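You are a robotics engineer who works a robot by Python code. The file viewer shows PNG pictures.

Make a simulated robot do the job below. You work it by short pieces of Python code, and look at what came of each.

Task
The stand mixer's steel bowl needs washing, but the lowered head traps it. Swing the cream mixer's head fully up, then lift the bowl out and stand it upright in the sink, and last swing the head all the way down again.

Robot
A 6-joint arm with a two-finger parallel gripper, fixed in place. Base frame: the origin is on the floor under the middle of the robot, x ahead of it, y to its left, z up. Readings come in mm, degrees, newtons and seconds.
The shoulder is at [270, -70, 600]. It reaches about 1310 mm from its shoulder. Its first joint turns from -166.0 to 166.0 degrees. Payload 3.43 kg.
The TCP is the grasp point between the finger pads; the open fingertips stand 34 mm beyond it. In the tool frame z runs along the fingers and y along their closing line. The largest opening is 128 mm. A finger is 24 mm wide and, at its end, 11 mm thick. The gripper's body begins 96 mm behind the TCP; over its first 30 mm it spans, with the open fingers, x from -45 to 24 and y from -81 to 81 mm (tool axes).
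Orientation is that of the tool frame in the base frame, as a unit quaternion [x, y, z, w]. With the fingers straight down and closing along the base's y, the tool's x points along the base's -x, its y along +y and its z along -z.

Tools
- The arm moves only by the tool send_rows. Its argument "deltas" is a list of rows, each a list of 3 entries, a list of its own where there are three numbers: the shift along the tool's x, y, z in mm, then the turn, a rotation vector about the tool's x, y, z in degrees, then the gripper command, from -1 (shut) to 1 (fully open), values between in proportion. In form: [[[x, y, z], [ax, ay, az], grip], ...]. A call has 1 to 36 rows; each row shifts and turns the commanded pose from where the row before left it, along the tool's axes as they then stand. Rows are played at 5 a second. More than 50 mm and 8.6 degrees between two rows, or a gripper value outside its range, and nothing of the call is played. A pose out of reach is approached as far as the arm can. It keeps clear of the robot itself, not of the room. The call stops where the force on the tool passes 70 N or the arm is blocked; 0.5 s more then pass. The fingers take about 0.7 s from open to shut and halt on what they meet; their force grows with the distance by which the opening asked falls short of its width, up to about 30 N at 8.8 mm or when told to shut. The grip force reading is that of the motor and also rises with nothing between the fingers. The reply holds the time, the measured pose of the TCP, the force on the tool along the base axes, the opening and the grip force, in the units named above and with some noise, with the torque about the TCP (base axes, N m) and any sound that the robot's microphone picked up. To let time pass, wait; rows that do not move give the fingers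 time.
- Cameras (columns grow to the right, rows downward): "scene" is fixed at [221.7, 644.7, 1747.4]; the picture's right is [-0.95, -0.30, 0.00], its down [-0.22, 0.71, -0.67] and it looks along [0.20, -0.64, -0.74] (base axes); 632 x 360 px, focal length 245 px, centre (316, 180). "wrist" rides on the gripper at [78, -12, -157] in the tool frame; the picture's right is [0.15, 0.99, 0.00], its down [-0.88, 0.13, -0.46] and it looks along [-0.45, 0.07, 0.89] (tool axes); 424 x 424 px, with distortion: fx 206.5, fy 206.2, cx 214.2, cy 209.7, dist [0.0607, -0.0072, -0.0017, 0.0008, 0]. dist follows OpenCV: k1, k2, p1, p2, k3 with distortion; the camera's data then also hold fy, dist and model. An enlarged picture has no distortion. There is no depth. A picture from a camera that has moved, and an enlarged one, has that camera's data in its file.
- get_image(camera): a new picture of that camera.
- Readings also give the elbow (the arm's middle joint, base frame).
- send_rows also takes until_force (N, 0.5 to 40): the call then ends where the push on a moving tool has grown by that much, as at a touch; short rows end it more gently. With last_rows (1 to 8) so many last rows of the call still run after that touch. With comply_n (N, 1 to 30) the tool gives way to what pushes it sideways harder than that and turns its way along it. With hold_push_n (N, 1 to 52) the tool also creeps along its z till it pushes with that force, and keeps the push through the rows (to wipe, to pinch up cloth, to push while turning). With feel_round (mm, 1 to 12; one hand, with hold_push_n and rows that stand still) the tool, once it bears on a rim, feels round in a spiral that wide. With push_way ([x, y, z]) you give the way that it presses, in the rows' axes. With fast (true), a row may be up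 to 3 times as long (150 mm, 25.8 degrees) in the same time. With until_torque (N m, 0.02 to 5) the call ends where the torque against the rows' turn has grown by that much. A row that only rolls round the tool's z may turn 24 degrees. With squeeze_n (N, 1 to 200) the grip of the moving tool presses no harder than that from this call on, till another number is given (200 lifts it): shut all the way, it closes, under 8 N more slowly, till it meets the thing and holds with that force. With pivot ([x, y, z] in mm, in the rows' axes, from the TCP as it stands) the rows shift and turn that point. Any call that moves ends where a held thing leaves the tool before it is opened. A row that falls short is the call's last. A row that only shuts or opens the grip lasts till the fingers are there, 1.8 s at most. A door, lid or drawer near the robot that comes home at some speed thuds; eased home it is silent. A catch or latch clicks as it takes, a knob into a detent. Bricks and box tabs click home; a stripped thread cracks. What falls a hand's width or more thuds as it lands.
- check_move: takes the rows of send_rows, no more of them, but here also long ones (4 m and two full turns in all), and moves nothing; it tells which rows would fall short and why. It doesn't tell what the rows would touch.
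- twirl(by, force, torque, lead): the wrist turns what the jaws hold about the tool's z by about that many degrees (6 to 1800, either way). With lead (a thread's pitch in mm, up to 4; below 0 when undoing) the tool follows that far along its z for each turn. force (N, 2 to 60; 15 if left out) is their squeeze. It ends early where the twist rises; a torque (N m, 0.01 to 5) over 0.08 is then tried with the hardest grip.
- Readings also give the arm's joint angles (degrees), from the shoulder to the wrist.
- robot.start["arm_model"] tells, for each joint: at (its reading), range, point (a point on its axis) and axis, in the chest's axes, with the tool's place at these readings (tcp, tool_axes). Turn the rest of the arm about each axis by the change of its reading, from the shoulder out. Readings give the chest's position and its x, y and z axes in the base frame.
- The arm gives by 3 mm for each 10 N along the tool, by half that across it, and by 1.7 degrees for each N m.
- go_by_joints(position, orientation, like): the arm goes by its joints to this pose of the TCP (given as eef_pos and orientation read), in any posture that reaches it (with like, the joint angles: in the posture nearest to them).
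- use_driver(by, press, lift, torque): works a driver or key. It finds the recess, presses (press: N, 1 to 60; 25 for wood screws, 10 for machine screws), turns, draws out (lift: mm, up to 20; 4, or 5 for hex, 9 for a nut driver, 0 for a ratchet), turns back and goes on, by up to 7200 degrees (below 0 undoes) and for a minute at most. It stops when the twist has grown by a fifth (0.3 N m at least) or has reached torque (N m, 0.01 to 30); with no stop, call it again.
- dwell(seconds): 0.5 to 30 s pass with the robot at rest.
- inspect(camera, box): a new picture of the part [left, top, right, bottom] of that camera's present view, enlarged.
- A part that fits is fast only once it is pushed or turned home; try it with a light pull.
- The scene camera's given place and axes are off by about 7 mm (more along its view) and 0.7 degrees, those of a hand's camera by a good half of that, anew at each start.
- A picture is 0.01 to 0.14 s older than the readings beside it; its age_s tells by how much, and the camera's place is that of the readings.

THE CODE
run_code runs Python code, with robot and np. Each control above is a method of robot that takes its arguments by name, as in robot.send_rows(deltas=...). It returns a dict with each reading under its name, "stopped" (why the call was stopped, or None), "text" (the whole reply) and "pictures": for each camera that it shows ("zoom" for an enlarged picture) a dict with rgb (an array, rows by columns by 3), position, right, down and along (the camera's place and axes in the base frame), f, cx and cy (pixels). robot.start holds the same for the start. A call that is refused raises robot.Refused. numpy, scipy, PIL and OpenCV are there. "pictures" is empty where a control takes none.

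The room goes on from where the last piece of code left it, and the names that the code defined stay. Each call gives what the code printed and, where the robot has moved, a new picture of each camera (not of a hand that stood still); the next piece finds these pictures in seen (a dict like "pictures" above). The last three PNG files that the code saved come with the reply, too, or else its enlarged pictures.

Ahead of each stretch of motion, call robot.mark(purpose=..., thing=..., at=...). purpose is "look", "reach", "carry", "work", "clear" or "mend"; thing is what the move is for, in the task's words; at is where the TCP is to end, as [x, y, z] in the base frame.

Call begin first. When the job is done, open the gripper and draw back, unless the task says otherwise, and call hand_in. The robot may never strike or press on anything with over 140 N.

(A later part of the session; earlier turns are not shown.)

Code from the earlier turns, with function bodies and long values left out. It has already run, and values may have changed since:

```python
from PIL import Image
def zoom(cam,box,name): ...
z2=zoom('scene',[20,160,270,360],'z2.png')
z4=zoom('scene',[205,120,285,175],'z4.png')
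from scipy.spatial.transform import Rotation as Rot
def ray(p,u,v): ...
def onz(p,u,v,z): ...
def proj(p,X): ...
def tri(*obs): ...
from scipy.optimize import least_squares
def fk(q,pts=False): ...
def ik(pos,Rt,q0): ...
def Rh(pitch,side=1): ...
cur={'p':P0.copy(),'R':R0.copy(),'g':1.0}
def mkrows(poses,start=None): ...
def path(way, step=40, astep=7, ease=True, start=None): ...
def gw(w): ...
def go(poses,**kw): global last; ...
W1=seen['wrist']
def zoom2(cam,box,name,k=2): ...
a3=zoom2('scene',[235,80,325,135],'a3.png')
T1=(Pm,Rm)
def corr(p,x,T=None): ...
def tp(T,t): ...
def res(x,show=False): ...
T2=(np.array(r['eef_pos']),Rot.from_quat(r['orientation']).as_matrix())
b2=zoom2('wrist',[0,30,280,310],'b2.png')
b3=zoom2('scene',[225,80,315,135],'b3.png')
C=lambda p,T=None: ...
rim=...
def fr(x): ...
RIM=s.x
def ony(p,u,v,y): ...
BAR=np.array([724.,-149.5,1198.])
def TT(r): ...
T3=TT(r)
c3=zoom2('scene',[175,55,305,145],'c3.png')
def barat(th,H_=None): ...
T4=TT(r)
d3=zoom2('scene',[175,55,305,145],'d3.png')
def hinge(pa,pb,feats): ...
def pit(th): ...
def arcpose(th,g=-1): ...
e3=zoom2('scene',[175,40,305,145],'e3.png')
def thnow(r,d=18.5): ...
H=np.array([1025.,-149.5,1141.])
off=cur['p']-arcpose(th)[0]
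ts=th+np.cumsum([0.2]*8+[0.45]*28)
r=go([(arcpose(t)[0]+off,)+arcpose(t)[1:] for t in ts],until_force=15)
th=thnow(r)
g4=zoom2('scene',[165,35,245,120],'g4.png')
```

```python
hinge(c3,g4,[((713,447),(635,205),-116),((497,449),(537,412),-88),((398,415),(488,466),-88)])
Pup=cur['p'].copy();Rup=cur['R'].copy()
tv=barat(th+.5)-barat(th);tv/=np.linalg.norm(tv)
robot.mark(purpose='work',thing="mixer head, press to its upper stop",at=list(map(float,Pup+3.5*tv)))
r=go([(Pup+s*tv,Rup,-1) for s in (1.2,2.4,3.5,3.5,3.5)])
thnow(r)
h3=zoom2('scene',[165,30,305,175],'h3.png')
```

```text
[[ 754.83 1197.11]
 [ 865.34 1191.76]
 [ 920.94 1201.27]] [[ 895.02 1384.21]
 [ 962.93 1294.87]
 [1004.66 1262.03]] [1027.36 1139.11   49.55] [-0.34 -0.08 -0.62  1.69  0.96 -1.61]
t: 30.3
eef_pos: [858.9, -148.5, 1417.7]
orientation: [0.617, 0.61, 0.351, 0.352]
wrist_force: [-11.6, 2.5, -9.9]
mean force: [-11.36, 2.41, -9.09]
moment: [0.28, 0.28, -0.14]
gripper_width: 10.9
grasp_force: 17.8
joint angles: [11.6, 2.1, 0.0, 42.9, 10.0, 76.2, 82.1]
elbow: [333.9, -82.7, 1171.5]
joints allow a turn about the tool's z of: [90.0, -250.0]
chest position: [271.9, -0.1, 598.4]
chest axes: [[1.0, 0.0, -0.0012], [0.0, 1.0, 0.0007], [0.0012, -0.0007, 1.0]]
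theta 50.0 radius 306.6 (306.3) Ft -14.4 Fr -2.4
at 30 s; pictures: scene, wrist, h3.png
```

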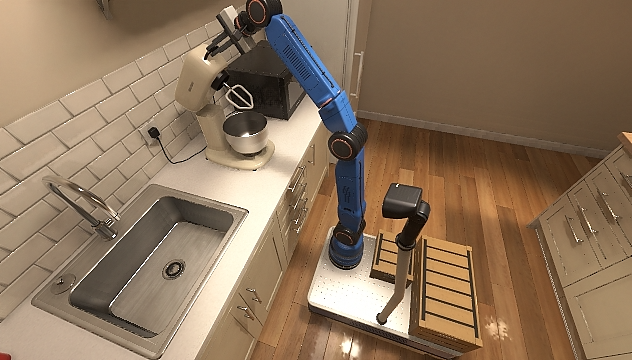

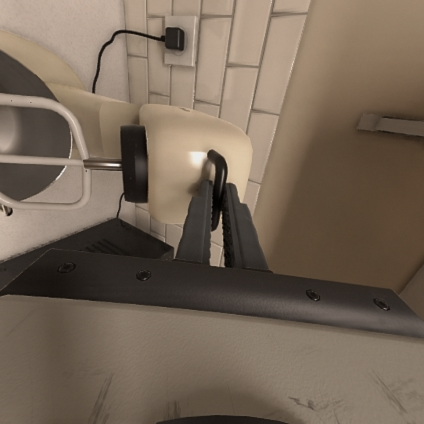

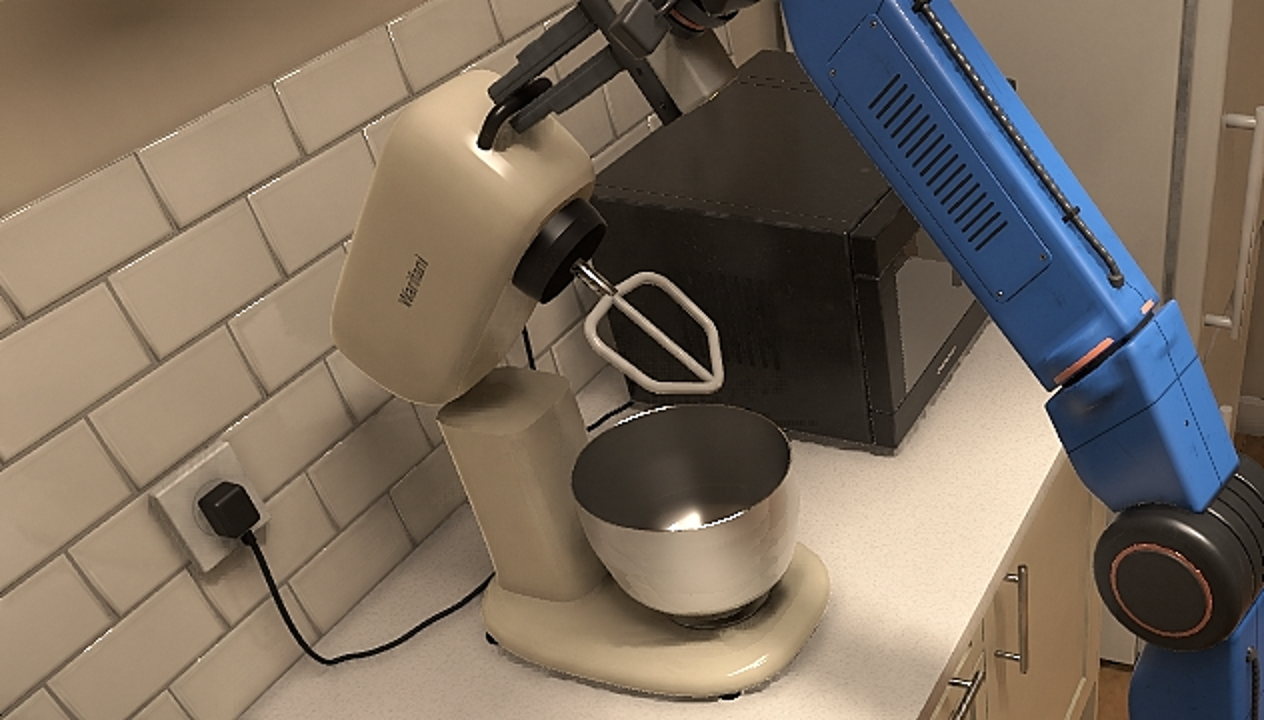

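```python
r=go([(Pup+s*tv,Rup,-1) for s in (4.7,5.8,5.8,5.8)])
thnow(r);T7=TT(r)
i3=zoom2('scene',[165,30,305,175],'i3.png')
i1=zoom2('wrist',[0,30,220,250],'i1.png')
for nm,u,v,y in [('tip',1030,614,-150),('near low',922,620,-105),('near up',815,510,-100),('far low',1024,520,-195),('far up',918,430,-200),('neck',850,460,-150),('hub low',735,476,-120)]:
    print(nm,ony(C(g4),u,v,y))
```

```text
t: 31.2
eef_pos: [859.4, -148.5, 1417.4]
orientation: [0.619, 0.611, 0.349, 0.35]
wrist_force: [-13.7, 2.6, -15.0]
mean force: [-13.25, 2.22, -15.12]
moment: [0.23, 0.44, -0.15]
gripper_width: 10.9
grasp_force: 18.2
joint angles: [11.6, 2.5, 0.0, 42.0, 9.9, 76.9, 82.2]
elbow: [340.3, -83.4, 1169.3]
joints allow a turn about the tool's z of: [90.0, -250.0]
chest position: [272.1, -0.2, 598.3]
chest axes: [[1.0, 0.0, -0.0013], [0.0, 1.0, 0.0009], [0.0013, -0.0009, 1.0]]
theta 50.0 radius 306.0 (306.3) Ft -19.0 Fr -6.7
tip [ 765.48 -150.   1191.06]
near low [ 795.77 -105.   1208.23]
near up [ 834.87 -100.   1261.17]
far low [ 787.47 -195.   1214.25]
far up [ 840.84 -200.   1251.2 ]
neck [ 847.03 -150.   1259.09]
hub low [ 891.21 -120.   1258.94]
at 31 s; pictures: scene, wrist, i3.png, i1.png
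```

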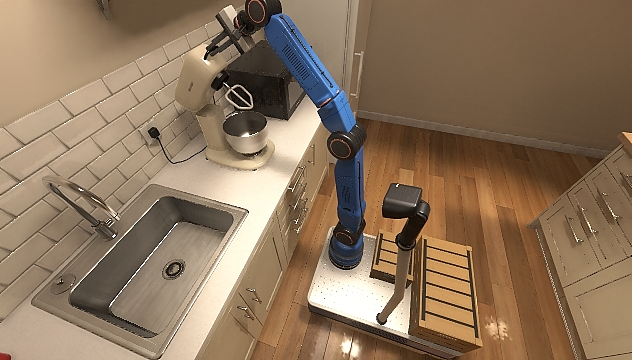

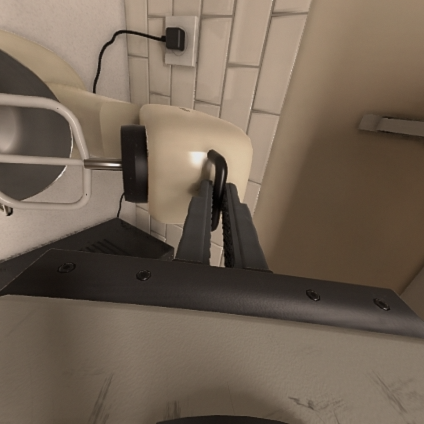

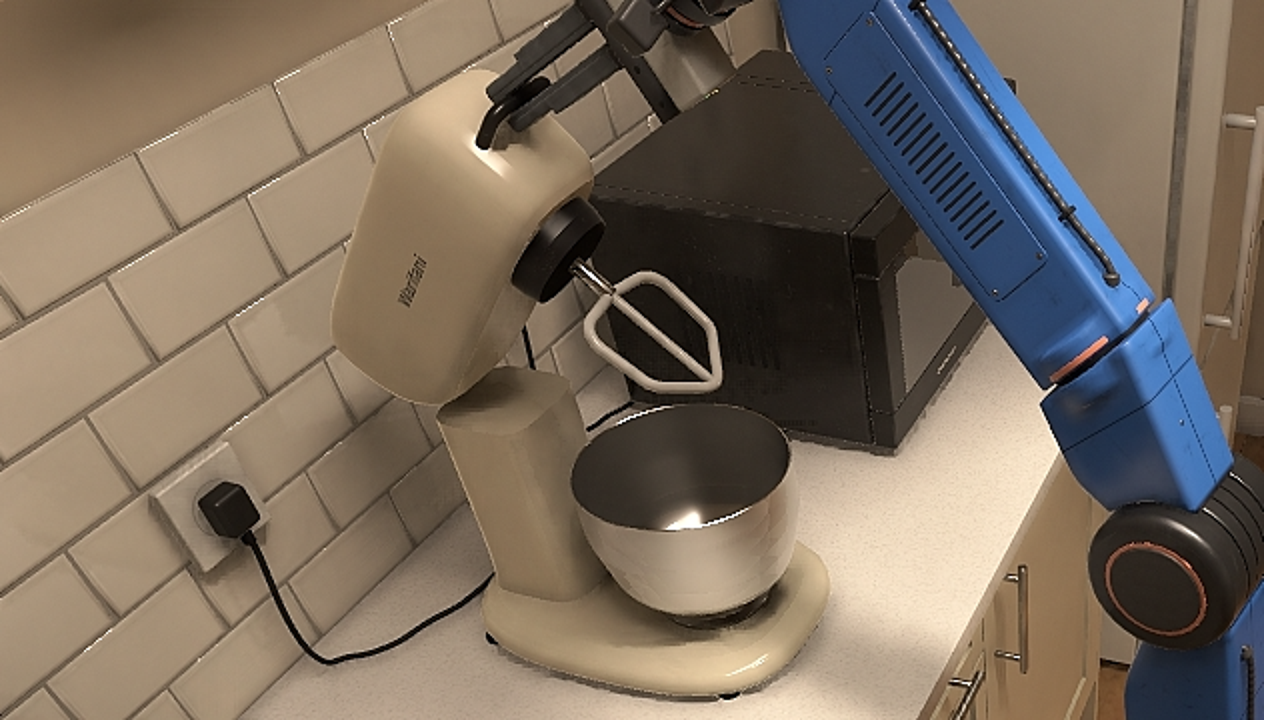

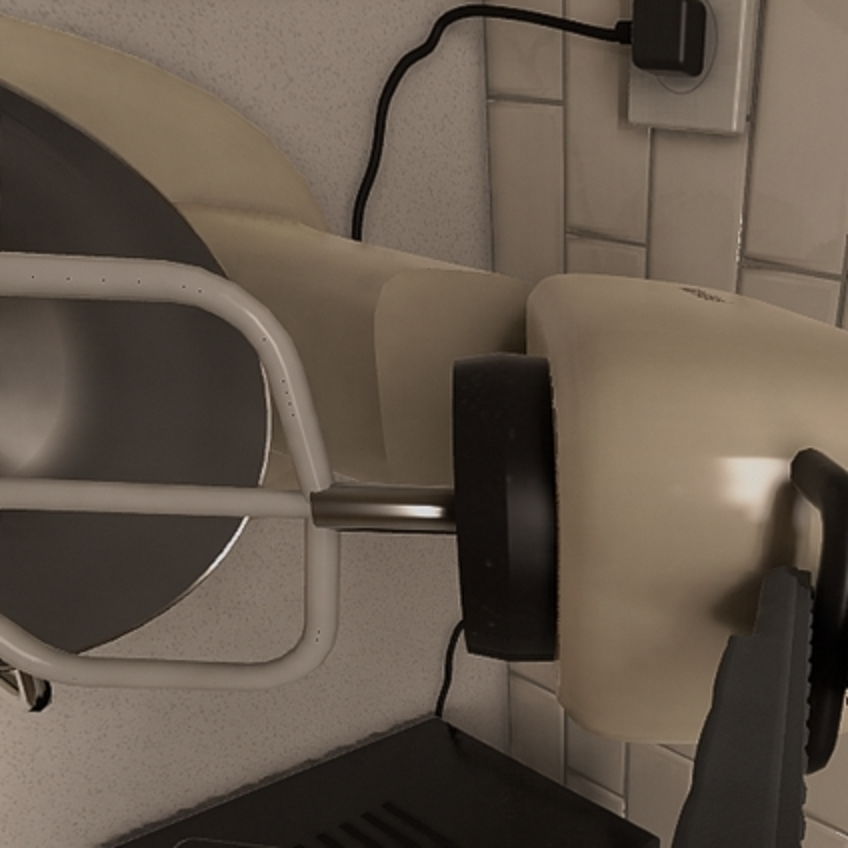

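```python
print('neck',tri((C(i1,T7),313,507),(C(g4),851,459)),'near shoulder',tri((C(i1,T7),240,305),(C(g4),817,510)),'far shoulder',tri((C(i1,T7),308,660),(C(g4),920,431)))
# bowl profile from silhouettes: lower envelope of ray distance to the axis at each height
sil=[(C(b2,T2),u,v) for u,v in [(470,129),(430,123),(390,122),(350,127),(300,141),(260,157),(225,184),(203,222),(400,550),(370,538),(340,524),(300,501),(260,473),(220,432),(197,388),(185,320)]]+[(C(z4),u,v) for u,v in [(176,75),(190,122),(215,160),(250,197),(290,217),(340,224),(390,213),(430,188),(458,150),(470,100),(469,55)]]
for z in range(1100,950,-10):
    d=[np.linalg.norm(onz(p,u,v,z)[:2]-RIM[:2]) for p,u,v in sil];print(z,round(min(d[:8]),1),round(min(d[8:16]),1),round(min(d[16:22]),1),round(min(d[22:]),1))
for z in (930,940,950,960): print('seat',z,[round(np.linalg.norm(onz(p,u,v,z)[:2]-RIM[:2]),1) for p,u,v in [(C(b2,T2),157,290),(C(b2,T2),175,228),(C(z4),350,243),(C(z4),410,224),(C(z4),432,198),(C(z4),300,227)]])
ZC=897
print('sink',[onz(C(z2),u,v,ZC+3) for u,v in [(295,60),(424,97),(280,325),(117,255)]])
for z in (760,730,700,680,660): print(z,'drain',onz(C(z2),313,196,z),'floor far corner',onz(C(z2),322,108,z),'floor near back',onz(C(z2),192,270,z))
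print('tap base',onz(C(z2),197,135,ZC))
j1=zoom2('scene',[30,165,260,360],'j1.png')
```

```text
neck (array([ 846.7 , -150.3 , 1259.52]), [0.1, 0.1]) near shoulder (array([ 834.55,  -99.64, 1261.67]), [0.9, 0.9]) far shoulder (array([ 842.33, -200.6 , 1250.23]), [1.7, 1.7])
1100 106.5 111.4 102.0 115.6
1090 100.9 105.0 100.3 108.7
1080 98.6 101.4 100.8 103.3
1070 99.6 100.8 103.5 99.7
1060 98.5 99.2 103.0 98.1
1050 97.9 98.0 101.6 98.5
1040 96.6 96.4 101.7 97.9
1030 93.8 93.8 97.3 94.6
1020 91.7 91.3 94.6 93.1
1010 87.5 88.2 93.7 91.2
1000 84.4 84.6 87.5 85.2
990 78.4 78.1 81.9 80.4
980 70.3 68.8 73.1 71.4
970 62.6 59.6 61.7 60.6
960 55.5 50.5 50.6 49.2
seat 930 [np.float64(37.4), np.float64(43.1), np.float64(38.5), np.float64(40.7), np.float64(51.2), np.float64(50.3)]
seat 940 [np.float64(46.3), np.float64(49.2), np.float64(49.2), np.float64(49.3), np.float64(52.8), np.float64(52.1)]
seat 950 [np.float64(55.1), np.float64(56.1), np.float64(60.2), np.float64(59.0), np.float64(57.0), np.float64(56.5)]
seat 960 [np.float64(63.9), np.float64(63.6), np.float64(71.5), np.float64(69.4), np.float64(63.2), np.float64(62.9)]
sink [array([1086.46,  191.28,  900.  ]), array([724.88, 191.74, 900.  ]), array([718.4 , 657.98, 900.  ]), array([1073.75,  659.97,  900.  ])]
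760 drain [908.32 433.58 760.  ] floor far corner [1045.55  229.5   760.  ] floor near back [1039.9  637.   760. ]
730 drain [929.   427.17 730.  ] floor far corner [1070.4   216.88  730.  ] floor near back [1064.57  636.77  730.  ]
700 drain [949.68 420.75 700.  ] floor far corner [1095.25  204.26  700.  ] floor near back [1089.25  636.53  700.  ]
680 drain [963.47 416.47 680.  ] floor far corner [1111.82  195.85  680.  ] floor near back [1105.7   636.37  680.  ]
660 drain [977.25 412.19 660.  ] floor far corner [1128.38  187.44  660.  ] floor near back [1122.16  636.21  660.  ]
tap base [1144.66  427.27  897.  ]
at 31 s; pictures: j1.png
```

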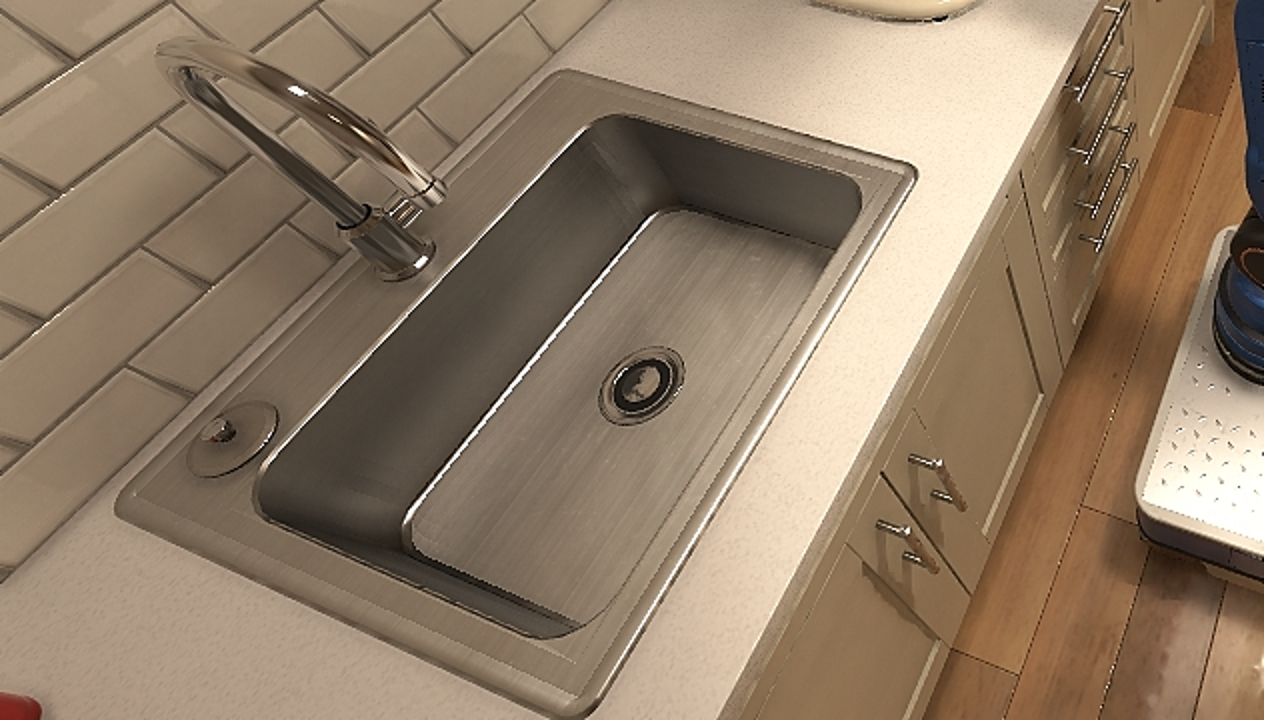

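```python
from PIL import ImageDraw
def drawbox(p,T,boxes,name):
    im=Image.fromarray(p['rgb']).copy();d=ImageDraw.Draw(im)
    for lo,hi in boxes:
        cs=[[ (lo,hi)[i>>k&1][k] for k in range(3)] for i in range(8)]
        uv=proj(p,[tp(T,c) for c in cs])
        for i in range(8):
            for k in range(3):
                j=i^(1<<k)
                if j>i:d.line([tuple(uv[i]),tuple(uv[j])],fill=(0,255,0))
    im.save(name)
drawbox(C(d3),T4,[([-45,-81,-126],[24,81,-96]),([60,-32,-190],[105,10,-150])],'k1.png')
print('spout',ony(C(j1),430,198,427),ony(C(j1),370,125,427),ony(C(j1),190,50,427))
print('bowl handle top',tri((C(i1,T7),38,700),(C(b2,T2),470,572)))
def onx(p,u,v,x):
    o,d=ray(p,u,v);return o+d*(x-o[0])/d[0]
print([onx(C(b2,T2),u,v,819) for u,v in [(378,541),(392,558),(455,576),(485,560)]])
def seg(a,b,n=12): return np.linspace(a,b,n)
tipb=[765,-150,1191]
BE=np.vstack([seg(tipb,[793,-106,1210]),seg([793,-106,1210],[834,-99,1261]),seg([834,-99,1261],[847,-150,1259]),seg(tipb,[880,-150,1287]),seg(tipb,[792,-196,1208]),seg([792,-196,1208],[842,-201,1250])])
def grasp(phi,al,be,L,s):
    f=np.radians(phi);rad=np.array([-np.cos(f),np.sin(f),0]);tan=np.array([np.sin(f),np.cos(f),0]);up=np.array([0,0,1.])
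    a,b=np.radians(al),np.radians(be)
    dn=-up*np.cos(a)-rad*np.sin(a);y=rad*np.cos(a)-up*np.sin(a)
    z=dn*np.cos(b)+tan*np.sin(b);y=y*s;R=np.c_[np.cross(y,z),y,z]
    mid=0.5*((-12/np.cos(b))+(L*abs(np.sin(b))+12*np.cos(b)))*np.sign(be)
    x0=np.r_[RIM[:2],RIM[2]]+rad*(RIM[3]-1.5)-tan*mid
    return x0+z*(L-34),R
def boxd(P,lo,hi):
    d=np.maximum(np.array(lo)-P,P-np.array(hi));return (np.linalg.norm(np.maximum(d,0),axis=1)+np.minimum(d.max(1),0)).min()
def clr(p,R):
    Q=(BE-p)@R
    return min(boxd(Q,[-45,-81,-150],[24,81,-96]),boxd(Q,[55,-35,-195],[108,12,-145]),boxd(Q,[-50,-50,-300],[50,50,-150]))-5
for s_ in(1,-1):
  for phi in (80,90,100,110):
    for be in (30,35,40,45,50):
        p,R=grasp(phi,5,be,42,s_);q,e=ik(p,R,[0,-20,0,100,0,50,0 if s_==1 else 160])
        print(s_,phi,be,'clr',[round(clr(p+[0,0,h],R)) for h in(0,10,20)],q,R[:,0])
```

```text
spout [ 955.76  427.   1098.07] [ 927.8   427.   1209.44] [1075.43  427.   1244.14]
bowl handle top (array([ 825.27, -276.4 , 1077.76]), [0.9, 0.9])
[array([ 819.  , -269.53, 1020.34]), array([ 819.  , -278.63, 1029.51]), array([ 819.  , -278.78, 1071.52]), array([ 819.  , -262.38, 1090.32])]
1 80 30 clr [-11, -5, 2] [ -1.5  -11.4    0.    89.84  -0.04  71.18  -9.85] [-0.85 -0.19 -0.5 ]
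1 80 35 clr [-7, 1, 8] [ -0.93 -13.5    0.    92.97   1.26  65.24 -10.81] [-0.8  -0.19 -0.57]
1 80 40 clr [-4, 3, 10] [ -0.32 -15.48   0.    96.09   2.82  59.22 -12.06] [-0.74 -0.19 -0.64]
1 80 45 clr [-1, 6, 12] [  0.32 -17.33   0.    99.2    4.74  53.13 -13.67] [-0.69 -0.18 -0.7 ]
1 80 50 clr [3, 9, 14] [  0.99 -19.02   0.   102.28   7.15  46.98 -15.78] [-0.62 -0.18 -0.76]
1 90 30 clr [-14, -8, -4] [-4.77 -9.52  0.   88.2  -7.06 71.75  3.86] [-0.87 -0.04 -0.5 ]
1 90 35 clr [-10, -4, 2] [ -4.85 -11.66   0.    91.45  -7.54  65.68   4.24] [-0.82 -0.05 -0.57]
1 90 40 clr [-6, 1, 8] [ -4.9  -13.69   0.    94.69  -8.1   59.51   4.68] [-0.77 -0.06 -0.64]
1 90 45 clr [-2, 5, 12] [ -4.92 -15.59   0.    97.9   -8.76  53.23   5.22] [-0.71 -0.06 -0.7 ]
1 90 50 clr [4, 8, 14] [ -4.9  -17.32   0.   101.06  -9.57  46.83   5.9 ] [-0.64 -0.07 -0.76]
1 100 30 clr [-18, -14, -8] [ -7.22  -7.16   0.    86.04 -13.26  73.72  16.49] [-0.86  0.11 -0.5 ]
1 100 35 clr [-13, -8, -4] [ -7.84  -9.26   0.    89.36 -15.25  67.92  17.95] [-0.82  0.09 -0.57]
1 100 40 clr [-7, -3, 3] [ -8.44 -11.24   0.    92.65 -17.56  62.1   19.74] [-0.76  0.08 -0.64]
1 100 45 clr [-2, 2, 8] [ -9.01 -13.09   0.    95.91 -20.3   56.26  21.96] [-0.71  0.06 -0.7 ]
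1 100 50 clr [5, 6, 12] [ -9.52 -14.77   0.    99.12 -23.61  50.44  24.74] [-0.64  0.05 -0.76]
1 110 30 clr [-15, -16, -13] [ -8.86  -4.45   0.    83.41 -18.41  76.78  27.87] [-0.83  0.26 -0.5 ]
1 110 35 clr [-13, -12, -7] [ -9.89  -6.44   0.    86.74 -21.51  71.49  30.03] [-0.79  0.23 -0.57]
1 110 40 clr [-8, -8, -2] [-10.9   -8.3    0.    90.04 -25.03  66.29  32.63] [-0.74  0.21 -0.64]
1 110 45 clr [-2, -2, 4] [-11.87 -10.03   0.    93.31 -29.06  61.21  35.75] [-0.69  0.18 -0.7 ]
1 110 50 clr [5, 3, 8] [-12.76 -11.59   0.    96.52 -33.7   56.3   39.5 ] [-0.63  0.16 -0.76]
-1 80 30 clr [-8, -2, 7] [ -1.5  -11.41   0.    89.85  -0.05  71.18 170.16] [0.85 0.19 0.5 ]
-1 80 35 clr [-3, 1, 9] [ -0.94 -13.51   0.    92.98   1.25  65.24 169.2 ] [0.8  0.19 0.57]
-1 80 40 clr [3, 3, 10] [ -0.33 -15.49   0.    96.11   2.81  59.22 167.95] [0.74 0.19 0.64]
-1 80 45 clr [8, 7, 12] [  0.31 -17.34   0.    99.21   4.73  53.13 166.34] [0.69 0.18 0.7 ]
-1 80 50 clr [13, 11, 14] [  0.98 -19.03   0.   102.29   7.14  46.98 164.23] [0.62 0.18 0.76]
-1 90 30 clr [-5, -5, 3] [ -4.78  -9.53   0.    88.22  -7.07  71.75 183.87] [0.87 0.04 0.5 ]
-1 90 35 clr [0, -1, 6] [ -4.86 -11.67   0.    91.46  -7.55  65.68 184.25] [0.82 0.05 0.57]
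-1 90 40 clr [6, 3, 9] [ -4.91 -13.7    0.    94.7   -8.11  59.5  184.69] [0.77 0.06 0.64]
-1 90 45 clr [12, 9, 12] [ -4.93 -15.59   0.    97.91  -8.77  53.22 185.24] [0.71 0.06 0.7 ]
-1 90 50 clr [18, 15, 16] [ -4.91 -17.32   0.   101.07  -9.58  46.83 185.92] [0.64 0.07 0.76]
-1 100 30 clr [-6, -8, -2] [ -7.23  -7.17   0.    86.05 -13.26  73.72 196.5 ] [ 0.86 -0.11  0.5 ]
-1 100 35 clr [1, -3, 3] [ -7.85  -9.27   0.    89.37 -15.25  67.92 197.96] [ 0.82 -0.09  0.57]
-1 100 40 clr [8, 3, 7] [ -8.45 -11.25   0.    92.66 -17.57  62.09 199.76] [ 0.76 -0.08  0.64]
-1 100 45 clr [15, 10, 11] [ -9.02 -13.09   0.    95.92 -20.31  56.26 201.97] [ 0.71 -0.06  0.7 ]
-1 100 50 clr [21, 17, 16] [ -9.53 -14.77   0.    99.13 -23.62  50.44 204.75] [ 0.64 -0.05  0.76]
-1 110 30 clr [-6, -9, -6] [ -8.87  -4.46   0.    83.42 -18.41  76.77 207.89] [ 0.83 -0.26  0.5 ]
-1 110 35 clr [1, -4, -1] [ -9.9   -6.44   0.    86.74 -21.52  71.49 210.05] [ 0.79 -0.23  0.57]
-1 110 40 clr [9, 3, 4] [-10.91  -8.31   0.    90.05 -25.04  66.29 212.64] [ 0.74 -0.21  0.64]
-1 110 45 clr [17, 11, 9] [-11.88 -10.03   0.    93.31 -29.07  61.21 215.77] [ 0.69 -0.18  0.7 ]
-1 110 50 clr [24, 18, 16] [-12.77 -11.59   0.    96.53 -33.71  56.3  219.52] [ 0.63 -0.16  0.76]
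at 31 s; pictures: k1.png
```

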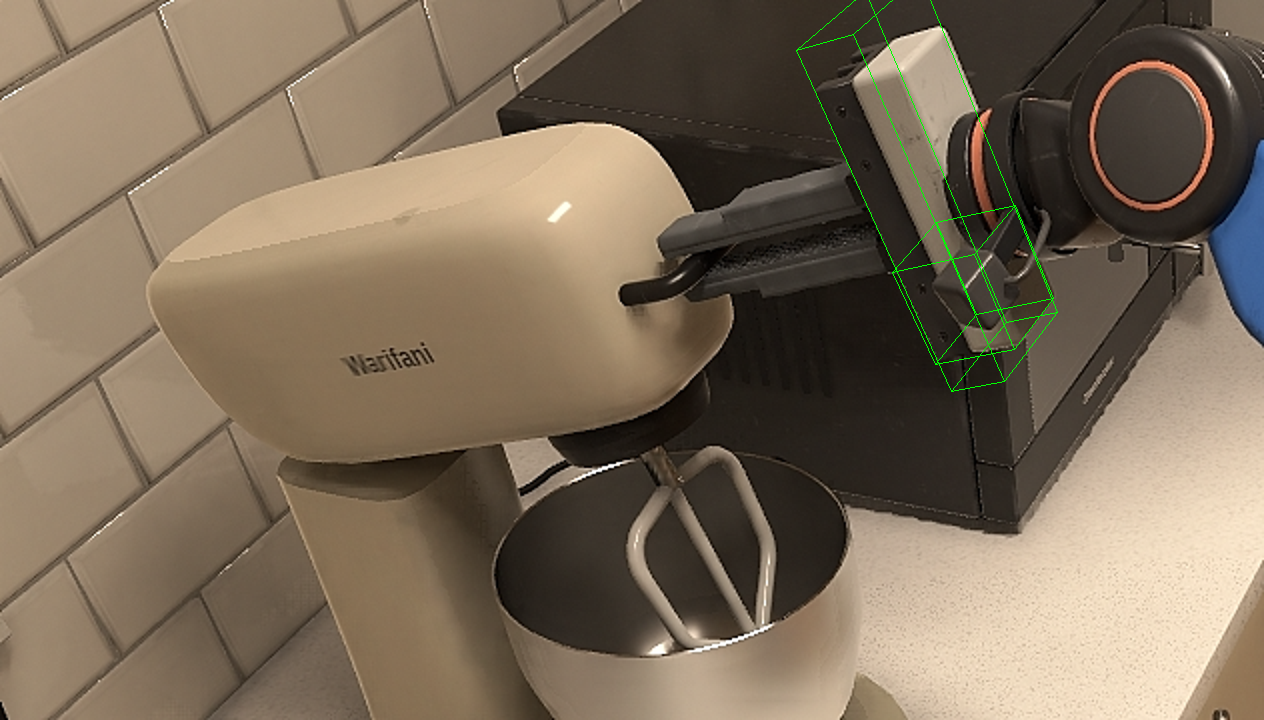

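```python
def ontool(p,T,u,v,ax,val):
    o,d=ray(p,u,v);o=T[1].T@(o-T[0]);d=T[1].T@d;return o+d*(val-o[ax])/d[ax]
for p,T,pts in [(d3,T4,[(817,86),(939,358)]),(a3,T1,[(806,192),(942,596),(1000,592),(955,183)]),(b3,T2,[(813,168),(953,558),(960,155)]),(c3,T3,[(937,325),(1008,557)])]:
    print([ontool(C(p),T,u,v,0,24) for u,v in pts])
print('wrist',ontool(C(b2,T2),T2,143,657,2,-96),ontool(C(b2,T2),T2,143,657,0,24),ontool(C(W1,T1),T1,397,288,0,24),ontool(C(W1,T1),T1,397,288,2,-96))
Hh=np.array([1027,-150,1139.5])
# beater tip: seen in the scene picture at two head angles
t50=ony(C(g4),1030,614,-150);t38=ony(C(e3),735,537,-150)
print(t50,Hh+Rot.from_euler('y',49.6-38.2,degrees=True).apply(t38-Hh), Hh+Rot.from_euler('y',-49.6,degrees=True).apply(t50-Hh),Hh+Rot.from_euler('y',-49.6,degrees=True).apply(np.array([846.7,-150.3,1259.5])-Hh))
def clr(p,R,hw=70):
    Q=(BE-p)@R
    return min(boxd(Q,[-45,-hw,-150],[24,hw,-96]),boxd(Q,[55,-35,-195],[108,12,-145]),boxd(Q,[-50,-50,-300],[50,50,-150]))-5
BE=np.vstack([seg(tipb,[793,-106,1210],30),seg([793,-106,1210],[834,-99,1261],30),seg([834,-99,1261],[847,-150,1259]),seg(tipb,[880,-150,1287],80),seg(tipb,[792,-196,1208],30),seg([792,-196,1208],[842,-201,1250],30)])
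for phi in (0,15,30):
  for be in (0,-10):
    for al in (4,7,10,13):
        print(phi,be,al,[round(clr(*grasp(phi,al,be,L,-1)),1) for L in (22,26,30,34)])
p,R=grasp(0,8,0,28,-1);print(p,R,ik(p,R,r['joint angles']))
```

```text
[array([ 24.  ,  65.35, -97.81]), array([ 24.  , -63.59, -97.18])]
[array([ 24.  ,  64.68, -96.26]), array([ 24.  , -62.25, -96.59]), array([  24.  ,  -61.97, -115.54]), array([  24.  ,   62.6 , -140.08])]
[array([ 24.  ,  63.48, -96.89]), array([ 24.  , -63.29, -96.78]), array([  24.  ,   62.2 , -143.04])]
[array([ 24.  ,  64.73, -96.82]), array([ 24.  , -62.17, -97.85])]
wrist [ 23.39 -64.78 -96.  ] [ 24.   -64.22 -96.67] [ 24.    62.44 -96.98] [ 23.12  63.73 -96.  ]
[ 765.48 -150.   1191.06] [ 767.2  -150.   1191.17] [ 818.23 -150.    973.76] [ 818.76 -150.3  1079.97]
0 0 4 [np.float64(0.6), np.float64(-2.5), np.float64(-5.3), np.float64(-7.6)]
0 0 7 [np.float64(6.9), np.float64(3.5), np.float64(0.1), np.float64(-3.2)]
0 0 10 [np.float64(12.9), np.float64(9.4), np.float64(6.0), np.float64(2.5)]
0 0 13 [np.float64(18.8), np.float64(15.2), np.float64(11.7), np.float64(8.1)]
0 -10 4 [np.float64(-0.2), np.float64(-3.3), np.float64(-5.9), np.float64(-7.9)]
0 -10 7 [np.float64(6.0), np.float64(2.8), np.float64(-0.3), np.float64(-3.4)]
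0 -10 10 [np.float64(12.1), np.float64(8.8), np.float64(5.6), np.float64(2.4)]
0 -10 13 [np.float64(18.1), np.float64(14.7), np.float64(11.4), np.float64(8.1)]
15 0 4 [np.float64(1.4), np.float64(-1.9), np.float64(-4.9), np.float64(-7.0)]
15 0 7 [np.float64(6.5), np.float64(2.7), np.float64(-1.1), np.float64(-4.8)]
15 0 10 [np.float64(10.9), np.float64(7.2), np.float64(3.7), np.float64(0.4)]
15 0 13 [np.float64(16.4), np.float64(12.9), np.float64(9.6), np.float64(6.4)]
15 -10 4 [np.float64(-5.9), np.float64(-7.9), np.float64(-9.2), np.float64(-10.8)]
15 -10 7 [np.float64(-0.2), np.float64(-2.6), np.float64(-4.8), np.float64(-6.3)]
15 -10 10 [np.float64(6.2), np.float64(3.7), np.float64(1.3), np.float64(-1.1)]
15 -10 13 [np.float64(12.6), np.float64(10.1), np.float64(7.5), np.float64(5.0)]
30 0 4 [np.float64(-2.0), np.float64(-4.5), np.float64(-7.5), np.float64(-10.5)]
30 0 7 [np.float64(-0.5), np.float64(-2.4), np.float64(-5.2), np.float64(-7.9)]
30 0 10 [np.float64(3.5), np.float64(0.6), np.float64(-2.1), np.float64(-5.1)]
30 0 13 [np.float64(9.5), np.float64(6.4), np.float64(3.4), np.float64(0.9)]
30 -10 4 [np.float64(-10.4), np.float64(-11.6), np.float64(-13.3), np.float64(-15.3)]
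30 -10 7 [np.float64(-5.6), np.float64(-7.3), np.float64(-8.6), np.float64(-10.2)]
30 -10 10 [np.float64(0.4), np.float64(-2.0), np.float64(-4.7), np.float64(-5.3)]
30 -10 13 [np.float64(6.9), np.float64(4.2), np.float64(1.6), np.float64(0.1)]
[ 721.34 -149.98 1107.89] [[ 0.    0.99  0.14]
 [ 1.   -0.    0.  ]
 [ 0.    0.14 -0.99]] (array([10.95, -7.6 ,  0.  , 80.89,  1.53, 98.85, 79.39]), np.float64(6.382391332407146e-06))
at 31 s; pictures: none, as the robot has not moved
```

```python
hd=np.array([[x,y,z] for x in np.linspace(750,1045,25) for y in (-212,-180,-150,-120,-88) for z in np.linspace(1138,1260,9)])
HEADUP=Hh+Rot.from_euler('y',49.6,degrees=True).apply(hd-Hh)
def clr2(P,p,R,g):
    Q=(P-p)@R;w=(g+1)*32
    return min(boxd(Q,[-45,-66,-150],[24,66,-96]),boxd(Q,[55,-35,-195],[108,12,-145]),boxd(Q,[-60,-60,-310],[60,60,-150]),boxd(Q,[-12,-w-16,-96],[12,w+16,34]))
Pb,Rb=grasp(0,9,0,30,-1);print(Pb)
zt=Rup[:,2]
robot.mark(purpose='clear',thing="mixer head's handle",at=list(map(float,Pup-32*zt)))
pl1=[(Pup+2*tv,Rup,-1),(Pup,Rup,gw(24)),(Pup-1*zt,Rup,gw(24)),(Pup-1.5*zt,Rup,gw(24)),(Pup-2*zt,Rup,gw(24))]
hover=Pb-48*Rb[:,2]
pl2=path([(Pup-32*zt,Rup,gw(24)),([745,-150,1395],Rh(42),gw(30)),([700,-150,1260],Rh(68),gw(32)),(hover,Rb,gw(32))],step=32,start=pl1[-1])
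for w in pl2: print(w[0],round(clr2(BE,*w)-5),round(clr2(HEADUP,*w)))
print(robot.check_move(deltas=mkrows(pl1+pl2))['text'])
r=go(pl1)
if r['gripper_width']>18 and not r['stopped']:
    robot.mark(purpose='reach',thing="steel bowl's rim",at=list(map(float,hover)))
    r=go(pl2);T8=TT(r)
    l1=zoom2('wrist',[130,90,330,290],'l1.png')
    l3=zoom2('scene',[165,30,305,175],'l3.png')
    l4=zoom2('scene',[215,75,305,150],'l4.png')
```

```text
[ 721.55 -149.98 1105.9 ]
[ 846.43 -148.2  1426.83] 95 18
[ 825.14 -148.1  1433.14] 107 37
[ 794.34 -148.72 1425.42] 116 52
[ 764.4 -149.6 1410.6] 121 68
[ 743.72 -150.   1393.5 ] 123 72
[ 729.5  -150.   1371.64] 119 73
[ 716.87 -150.   1343.31] 104 85
[ 707.01 -150.   1311.5 ] 86 107
[ 701.13 -150.   1279.25] 63 129
[ 700.09 -150.   1249.19] 39 119
[ 701.46 -150.   1219.59] 19 111
[ 705.2  -149.99 1189.65] 21 108
[ 710.48 -149.99 1165.47] 21 101
[ 714.04 -149.98 1153.31] 19 98
every row is in reach
t: 33.1
eef_pos: [856.0, -148.0, 1418.6]
orientation: [0.613, 0.611, 0.354, 0.355]
wrist_force: [-0.4, 0.3, -0.5]
moment: [-0.01, -0.01, 0.0]
gripper_width: 23.9
grasp_force: 0.1
joint angles: [11.8, 1.4, 0.0, 43.9, 10.4, 75.1, 81.3]
elbow: [327.4, -81.4, 1170.9]
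joints allow a turn about the tool's z of: [90.0, -250.0]
chest position: [272.1, -0.2, 598.3]
chest axes: [[1.0, 0.0, -0.0014], [0.0, 1.0, 0.0009], [0.0014, -0.0009, 1.0]]
t: 36.4
eef_pos: [712.4, -151.9, 1152.7]
orientation: [0.701, 0.708, 0.057, 0.061]
wrist_force: [-0.5, 0.7, -0.4]
moment: [-0.01, -0.01, -0.01]
gripper_width: 33.0
grasp_force: 0.0
joint angles: [11.3, -7.0, 0.0, 74.4, 1.6, 103.1, 78.5]
elbow: [245.7, -65.5, 1175.9]
joints allow a turn about the tool's z of: [90.0, -250.0]
chest position: [272.1, -0.2, 598.3]
chest axes: [[1.0, 0.0, -0.0013], [0.0, 1.0, 0.0008], [0.0013, -0.0008, 1.0]]
at 36 s; pictures: scene, wrist, l1.png, l3.png, l4.png
```

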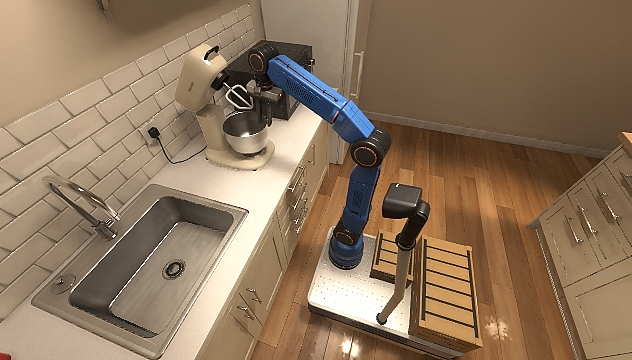

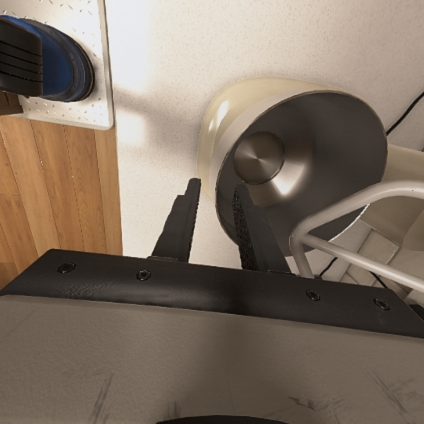

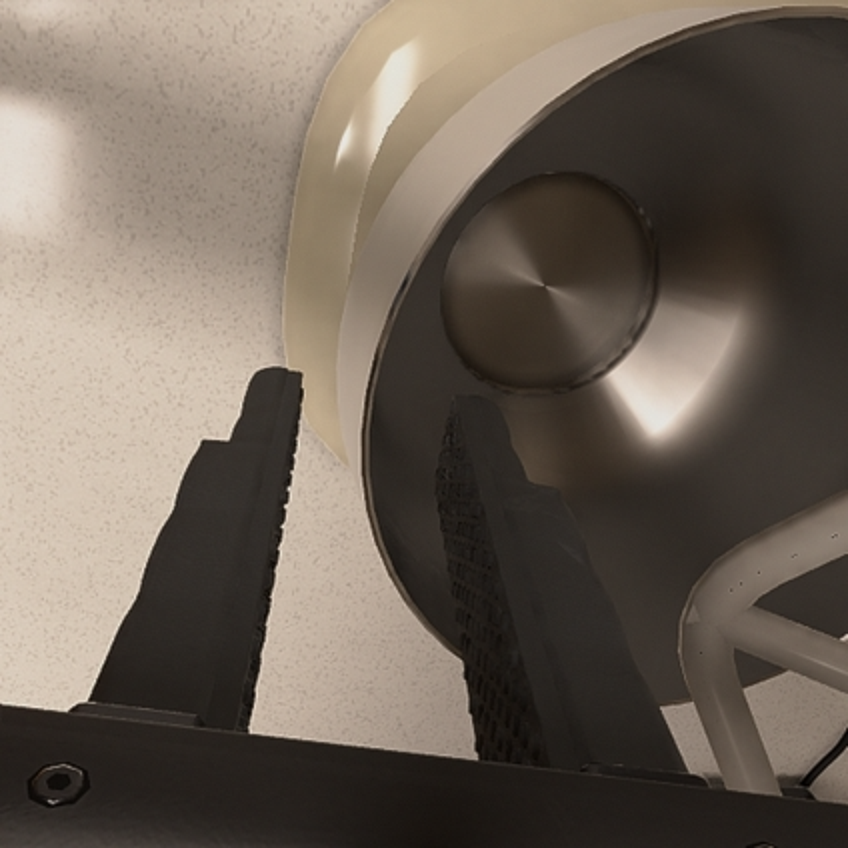

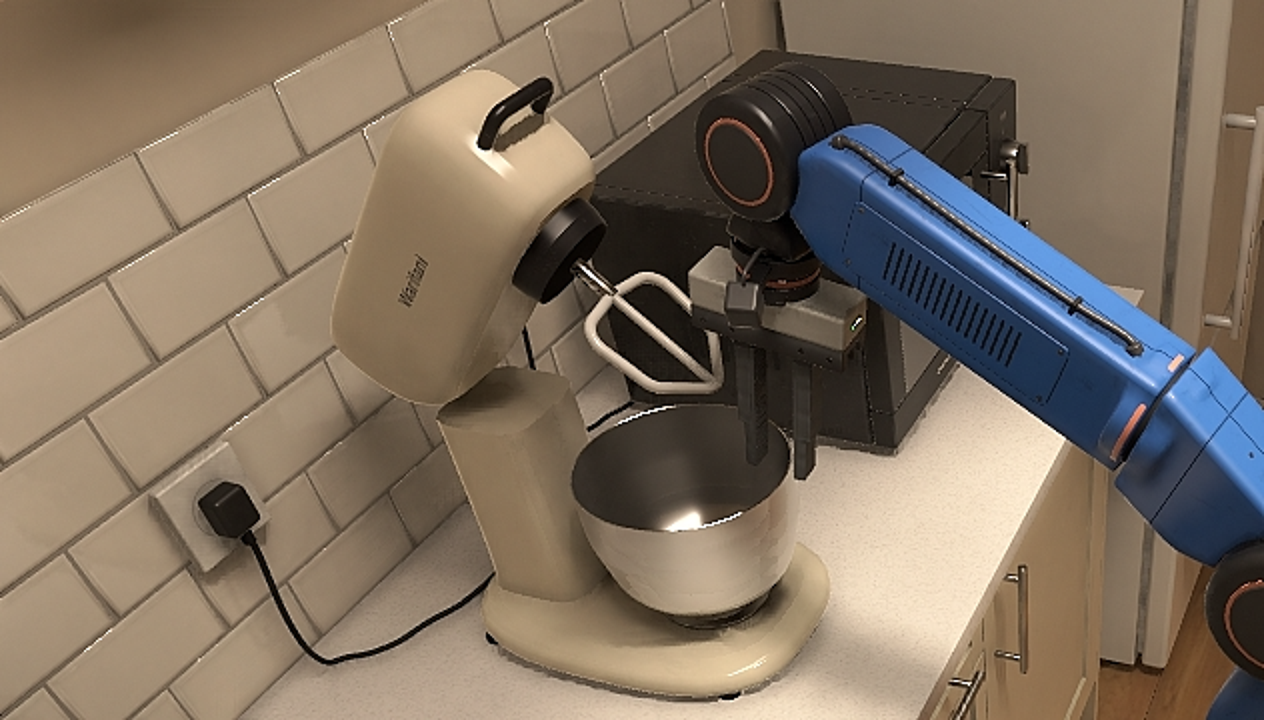

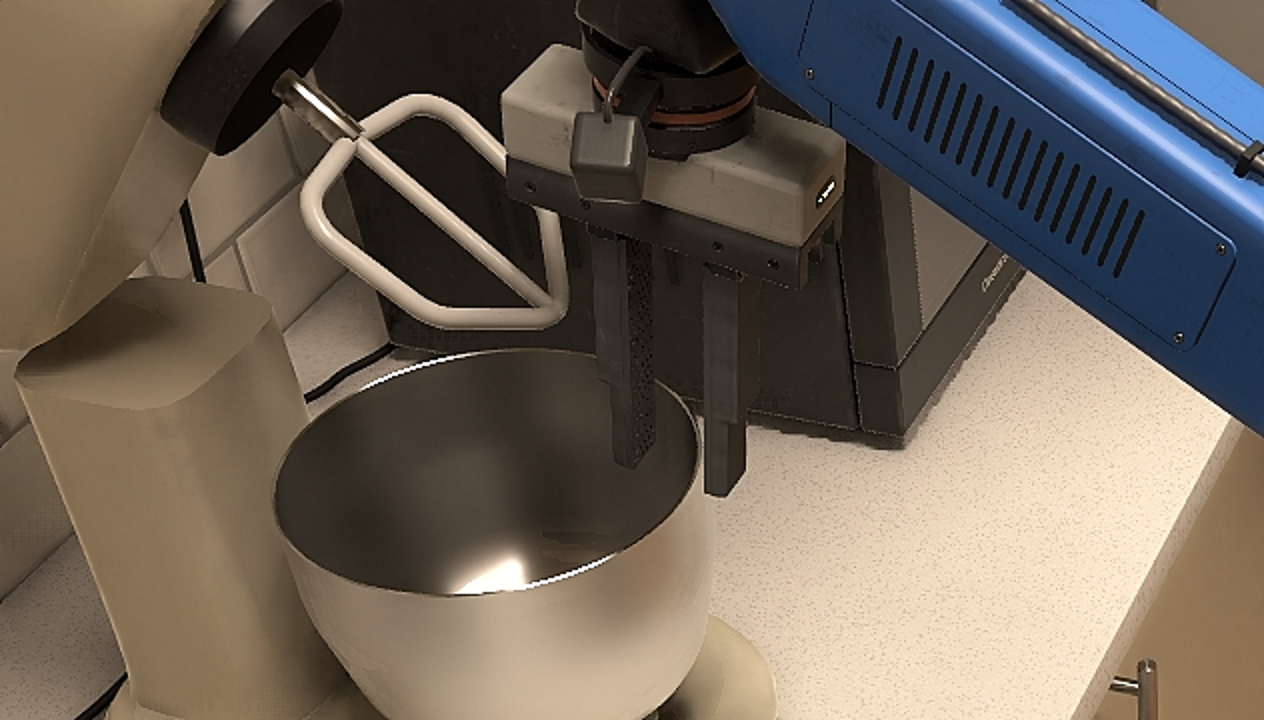

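```python
W8=seen['wrist']
tb,e=tri((C(l1,T8),708,625),(C(l4),553,310));print('beater tip',tb,e)
rim2=[(C(l1,T8),u,v) for u,v in [(366,450),(378,360),(415,270),(500,160),(620,62),(780,12),(378,550),(420,623)]]+[(C(W8,T8),386,140),(C(W8,T8),360,100)]+[(C(l4),u,v) for u,v in [(274,495),(300,552),(380,588),(480,594),(580,570),(670,510),(699,440),(672,392),(560,352),(440,360),(330,412)]]
def fr2(x): return [np.linalg.norm(onz(p,u,v,x[2])[:2]-x[:2])-x[3] for p,u,v in rim2+rim[:15]]
s=least_squares(fr2,RIM);print('rim',s.x,s.fun);RIM=s.x
print('front rim',[onz(p,u,v,RIM[2]) for p,u,v in rim2[:8]])
print('inner bottom',ony(C(l1,T8),546,286,RIM[1]))
tipb=tb
BE=np.vstack([seg(tipb,[793,-106,1210],30),seg([793,-106,1210],[834,-99,1261],30),seg([834,-99,1261],[847,-150,1259]),seg(tipb,[880,-150,1287],80),seg(tipb,[792,-196,1208],30),seg([792,-196,1208],[842,-201,1250],30)])
for al in (6,7,8,9,10): print(al,[round(float(clr(*grasp(0,al,0,L,-1),hw=65)),1) for L in (26,28,30,32,34)])
```

```text
beater tip [ 769.81 -156.37 1186.99] [0.9, 0.9]
rim [ 819.16 -149.69 1101.33   97.93] [ 0.02 -0.07 -0.56 -1.66 -0.63 -0.86  1.57  1.93 -0.54 -1.11  0.37  1.44
  1.36  2.2   1.43 -0.39  0.12 -0.01 -1.06 -0.2  -2.26 -0.88  0.19  0.38
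  0.48  1.83  1.54 -0.91 -0.58  1.68 -0.49 -2.15 -1.75 -1.06 -1.65  2.28]
front rim [array([ 722.58, -166.05, 1101.33]), array([ 721.59, -142.03, 1101.33]), array([ 726.56, -119.57, 1101.33]), array([ 741.1 ,  -93.35, 1101.33]), array([ 762.91,  -70.3 , 1101.33]), array([ 796.  ,  -55.43, 1101.33]), array([ 730.79, -195.42, 1101.33]), array([ 747.32, -219.06, 1101.33])]
inner bottom [ 817.89 -149.69  964.01]
6 [7.9, 6.2, 4.6, 3.1, 1.5]
7 [9.8, 8.2, 6.6, 5.0, 3.4]
8 [11.8, 10.1, 8.5, 6.9, 5.3]
9 [13.7, 12.1, 10.5, 8.9, 7.3]
10 [15.7, 14.1, 12.4, 10.8, 9.1]
at 36 s; pictures: none, as the robot has not moved
```

```python
print(ony(C(l1,T8),708,625,-150))
Pb,Rb=grasp(0,8.5,0,32,-1);Pb=Pb+[-2,0,0]
robot.mark(purpose='reach',thing="steel bowl's rim",at=list(map(float,Pb)))
r=go(path([(Pb,Rb,gw(26))],step=12),until_force=5)
if not r['stopped']:
    r=go([(Pb,Rb,-1)]*3,squeeze_n=200)
T9=TT(r)
m1=zoom2('wrist',[130,90,330,290],'m1.png')
m4=zoom2('scene',[205,85,305,175],'m4.png')
```

```text
[ 761.37 -150.   1195.81]
t: 38.9
eef_pos: [721.4, -152.6, 1104.3]
orientation: [0.702, 0.709, 0.051, 0.055]
wrist_force: [-0.5, -0.1, -0.2]
moment: [0.02, 0.0, 0.01]
gripper_width: 26.8
grasp_force: 0.1
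joint angles: [11.1, -8.0, 0.0, 81.7, 1.4, 97.8, 78.6]
elbow: [233.3, -60.2, 1172.6]
joints allow a turn about the tool's z of: [90.0, -250.0]
chest position: [272.1, -0.2, 598.3]
chest axes: [[1.0, 0.0, -0.0014], [0.0, 1.0, 0.0008], [0.0014, -0.0008, 1.0]]
t: 41.0
eef_pos: [721.7, -152.7, 1104.6]
orientation: [0.702, 0.709, 0.045, 0.048]
wrist_force: [0.0, 0.0, 0.3]
mean force: [-0.09, 0.25, -0.03]
moment: [0.01, 0.62, -0.02]
gripper_width: 5.1
grasp_force: 30.2
joint angles: [11.0, -7.5, 0.0, 81.0, 1.3, 99.0, 78.7]
elbow: [239.2, -63.3, 1174.2]
joints allow a turn about the tool's z of: [90.0, -250.0]
chest position: [272.2, -0.2, 598.3]
chest axes: [[1.0, 0.0, -0.0016], [0.0, 1.0, 0.0009], [0.0016, -0.0009, 1.0]]
at 41 s; pictures: scene, wrist, m1.png, m4.png
```

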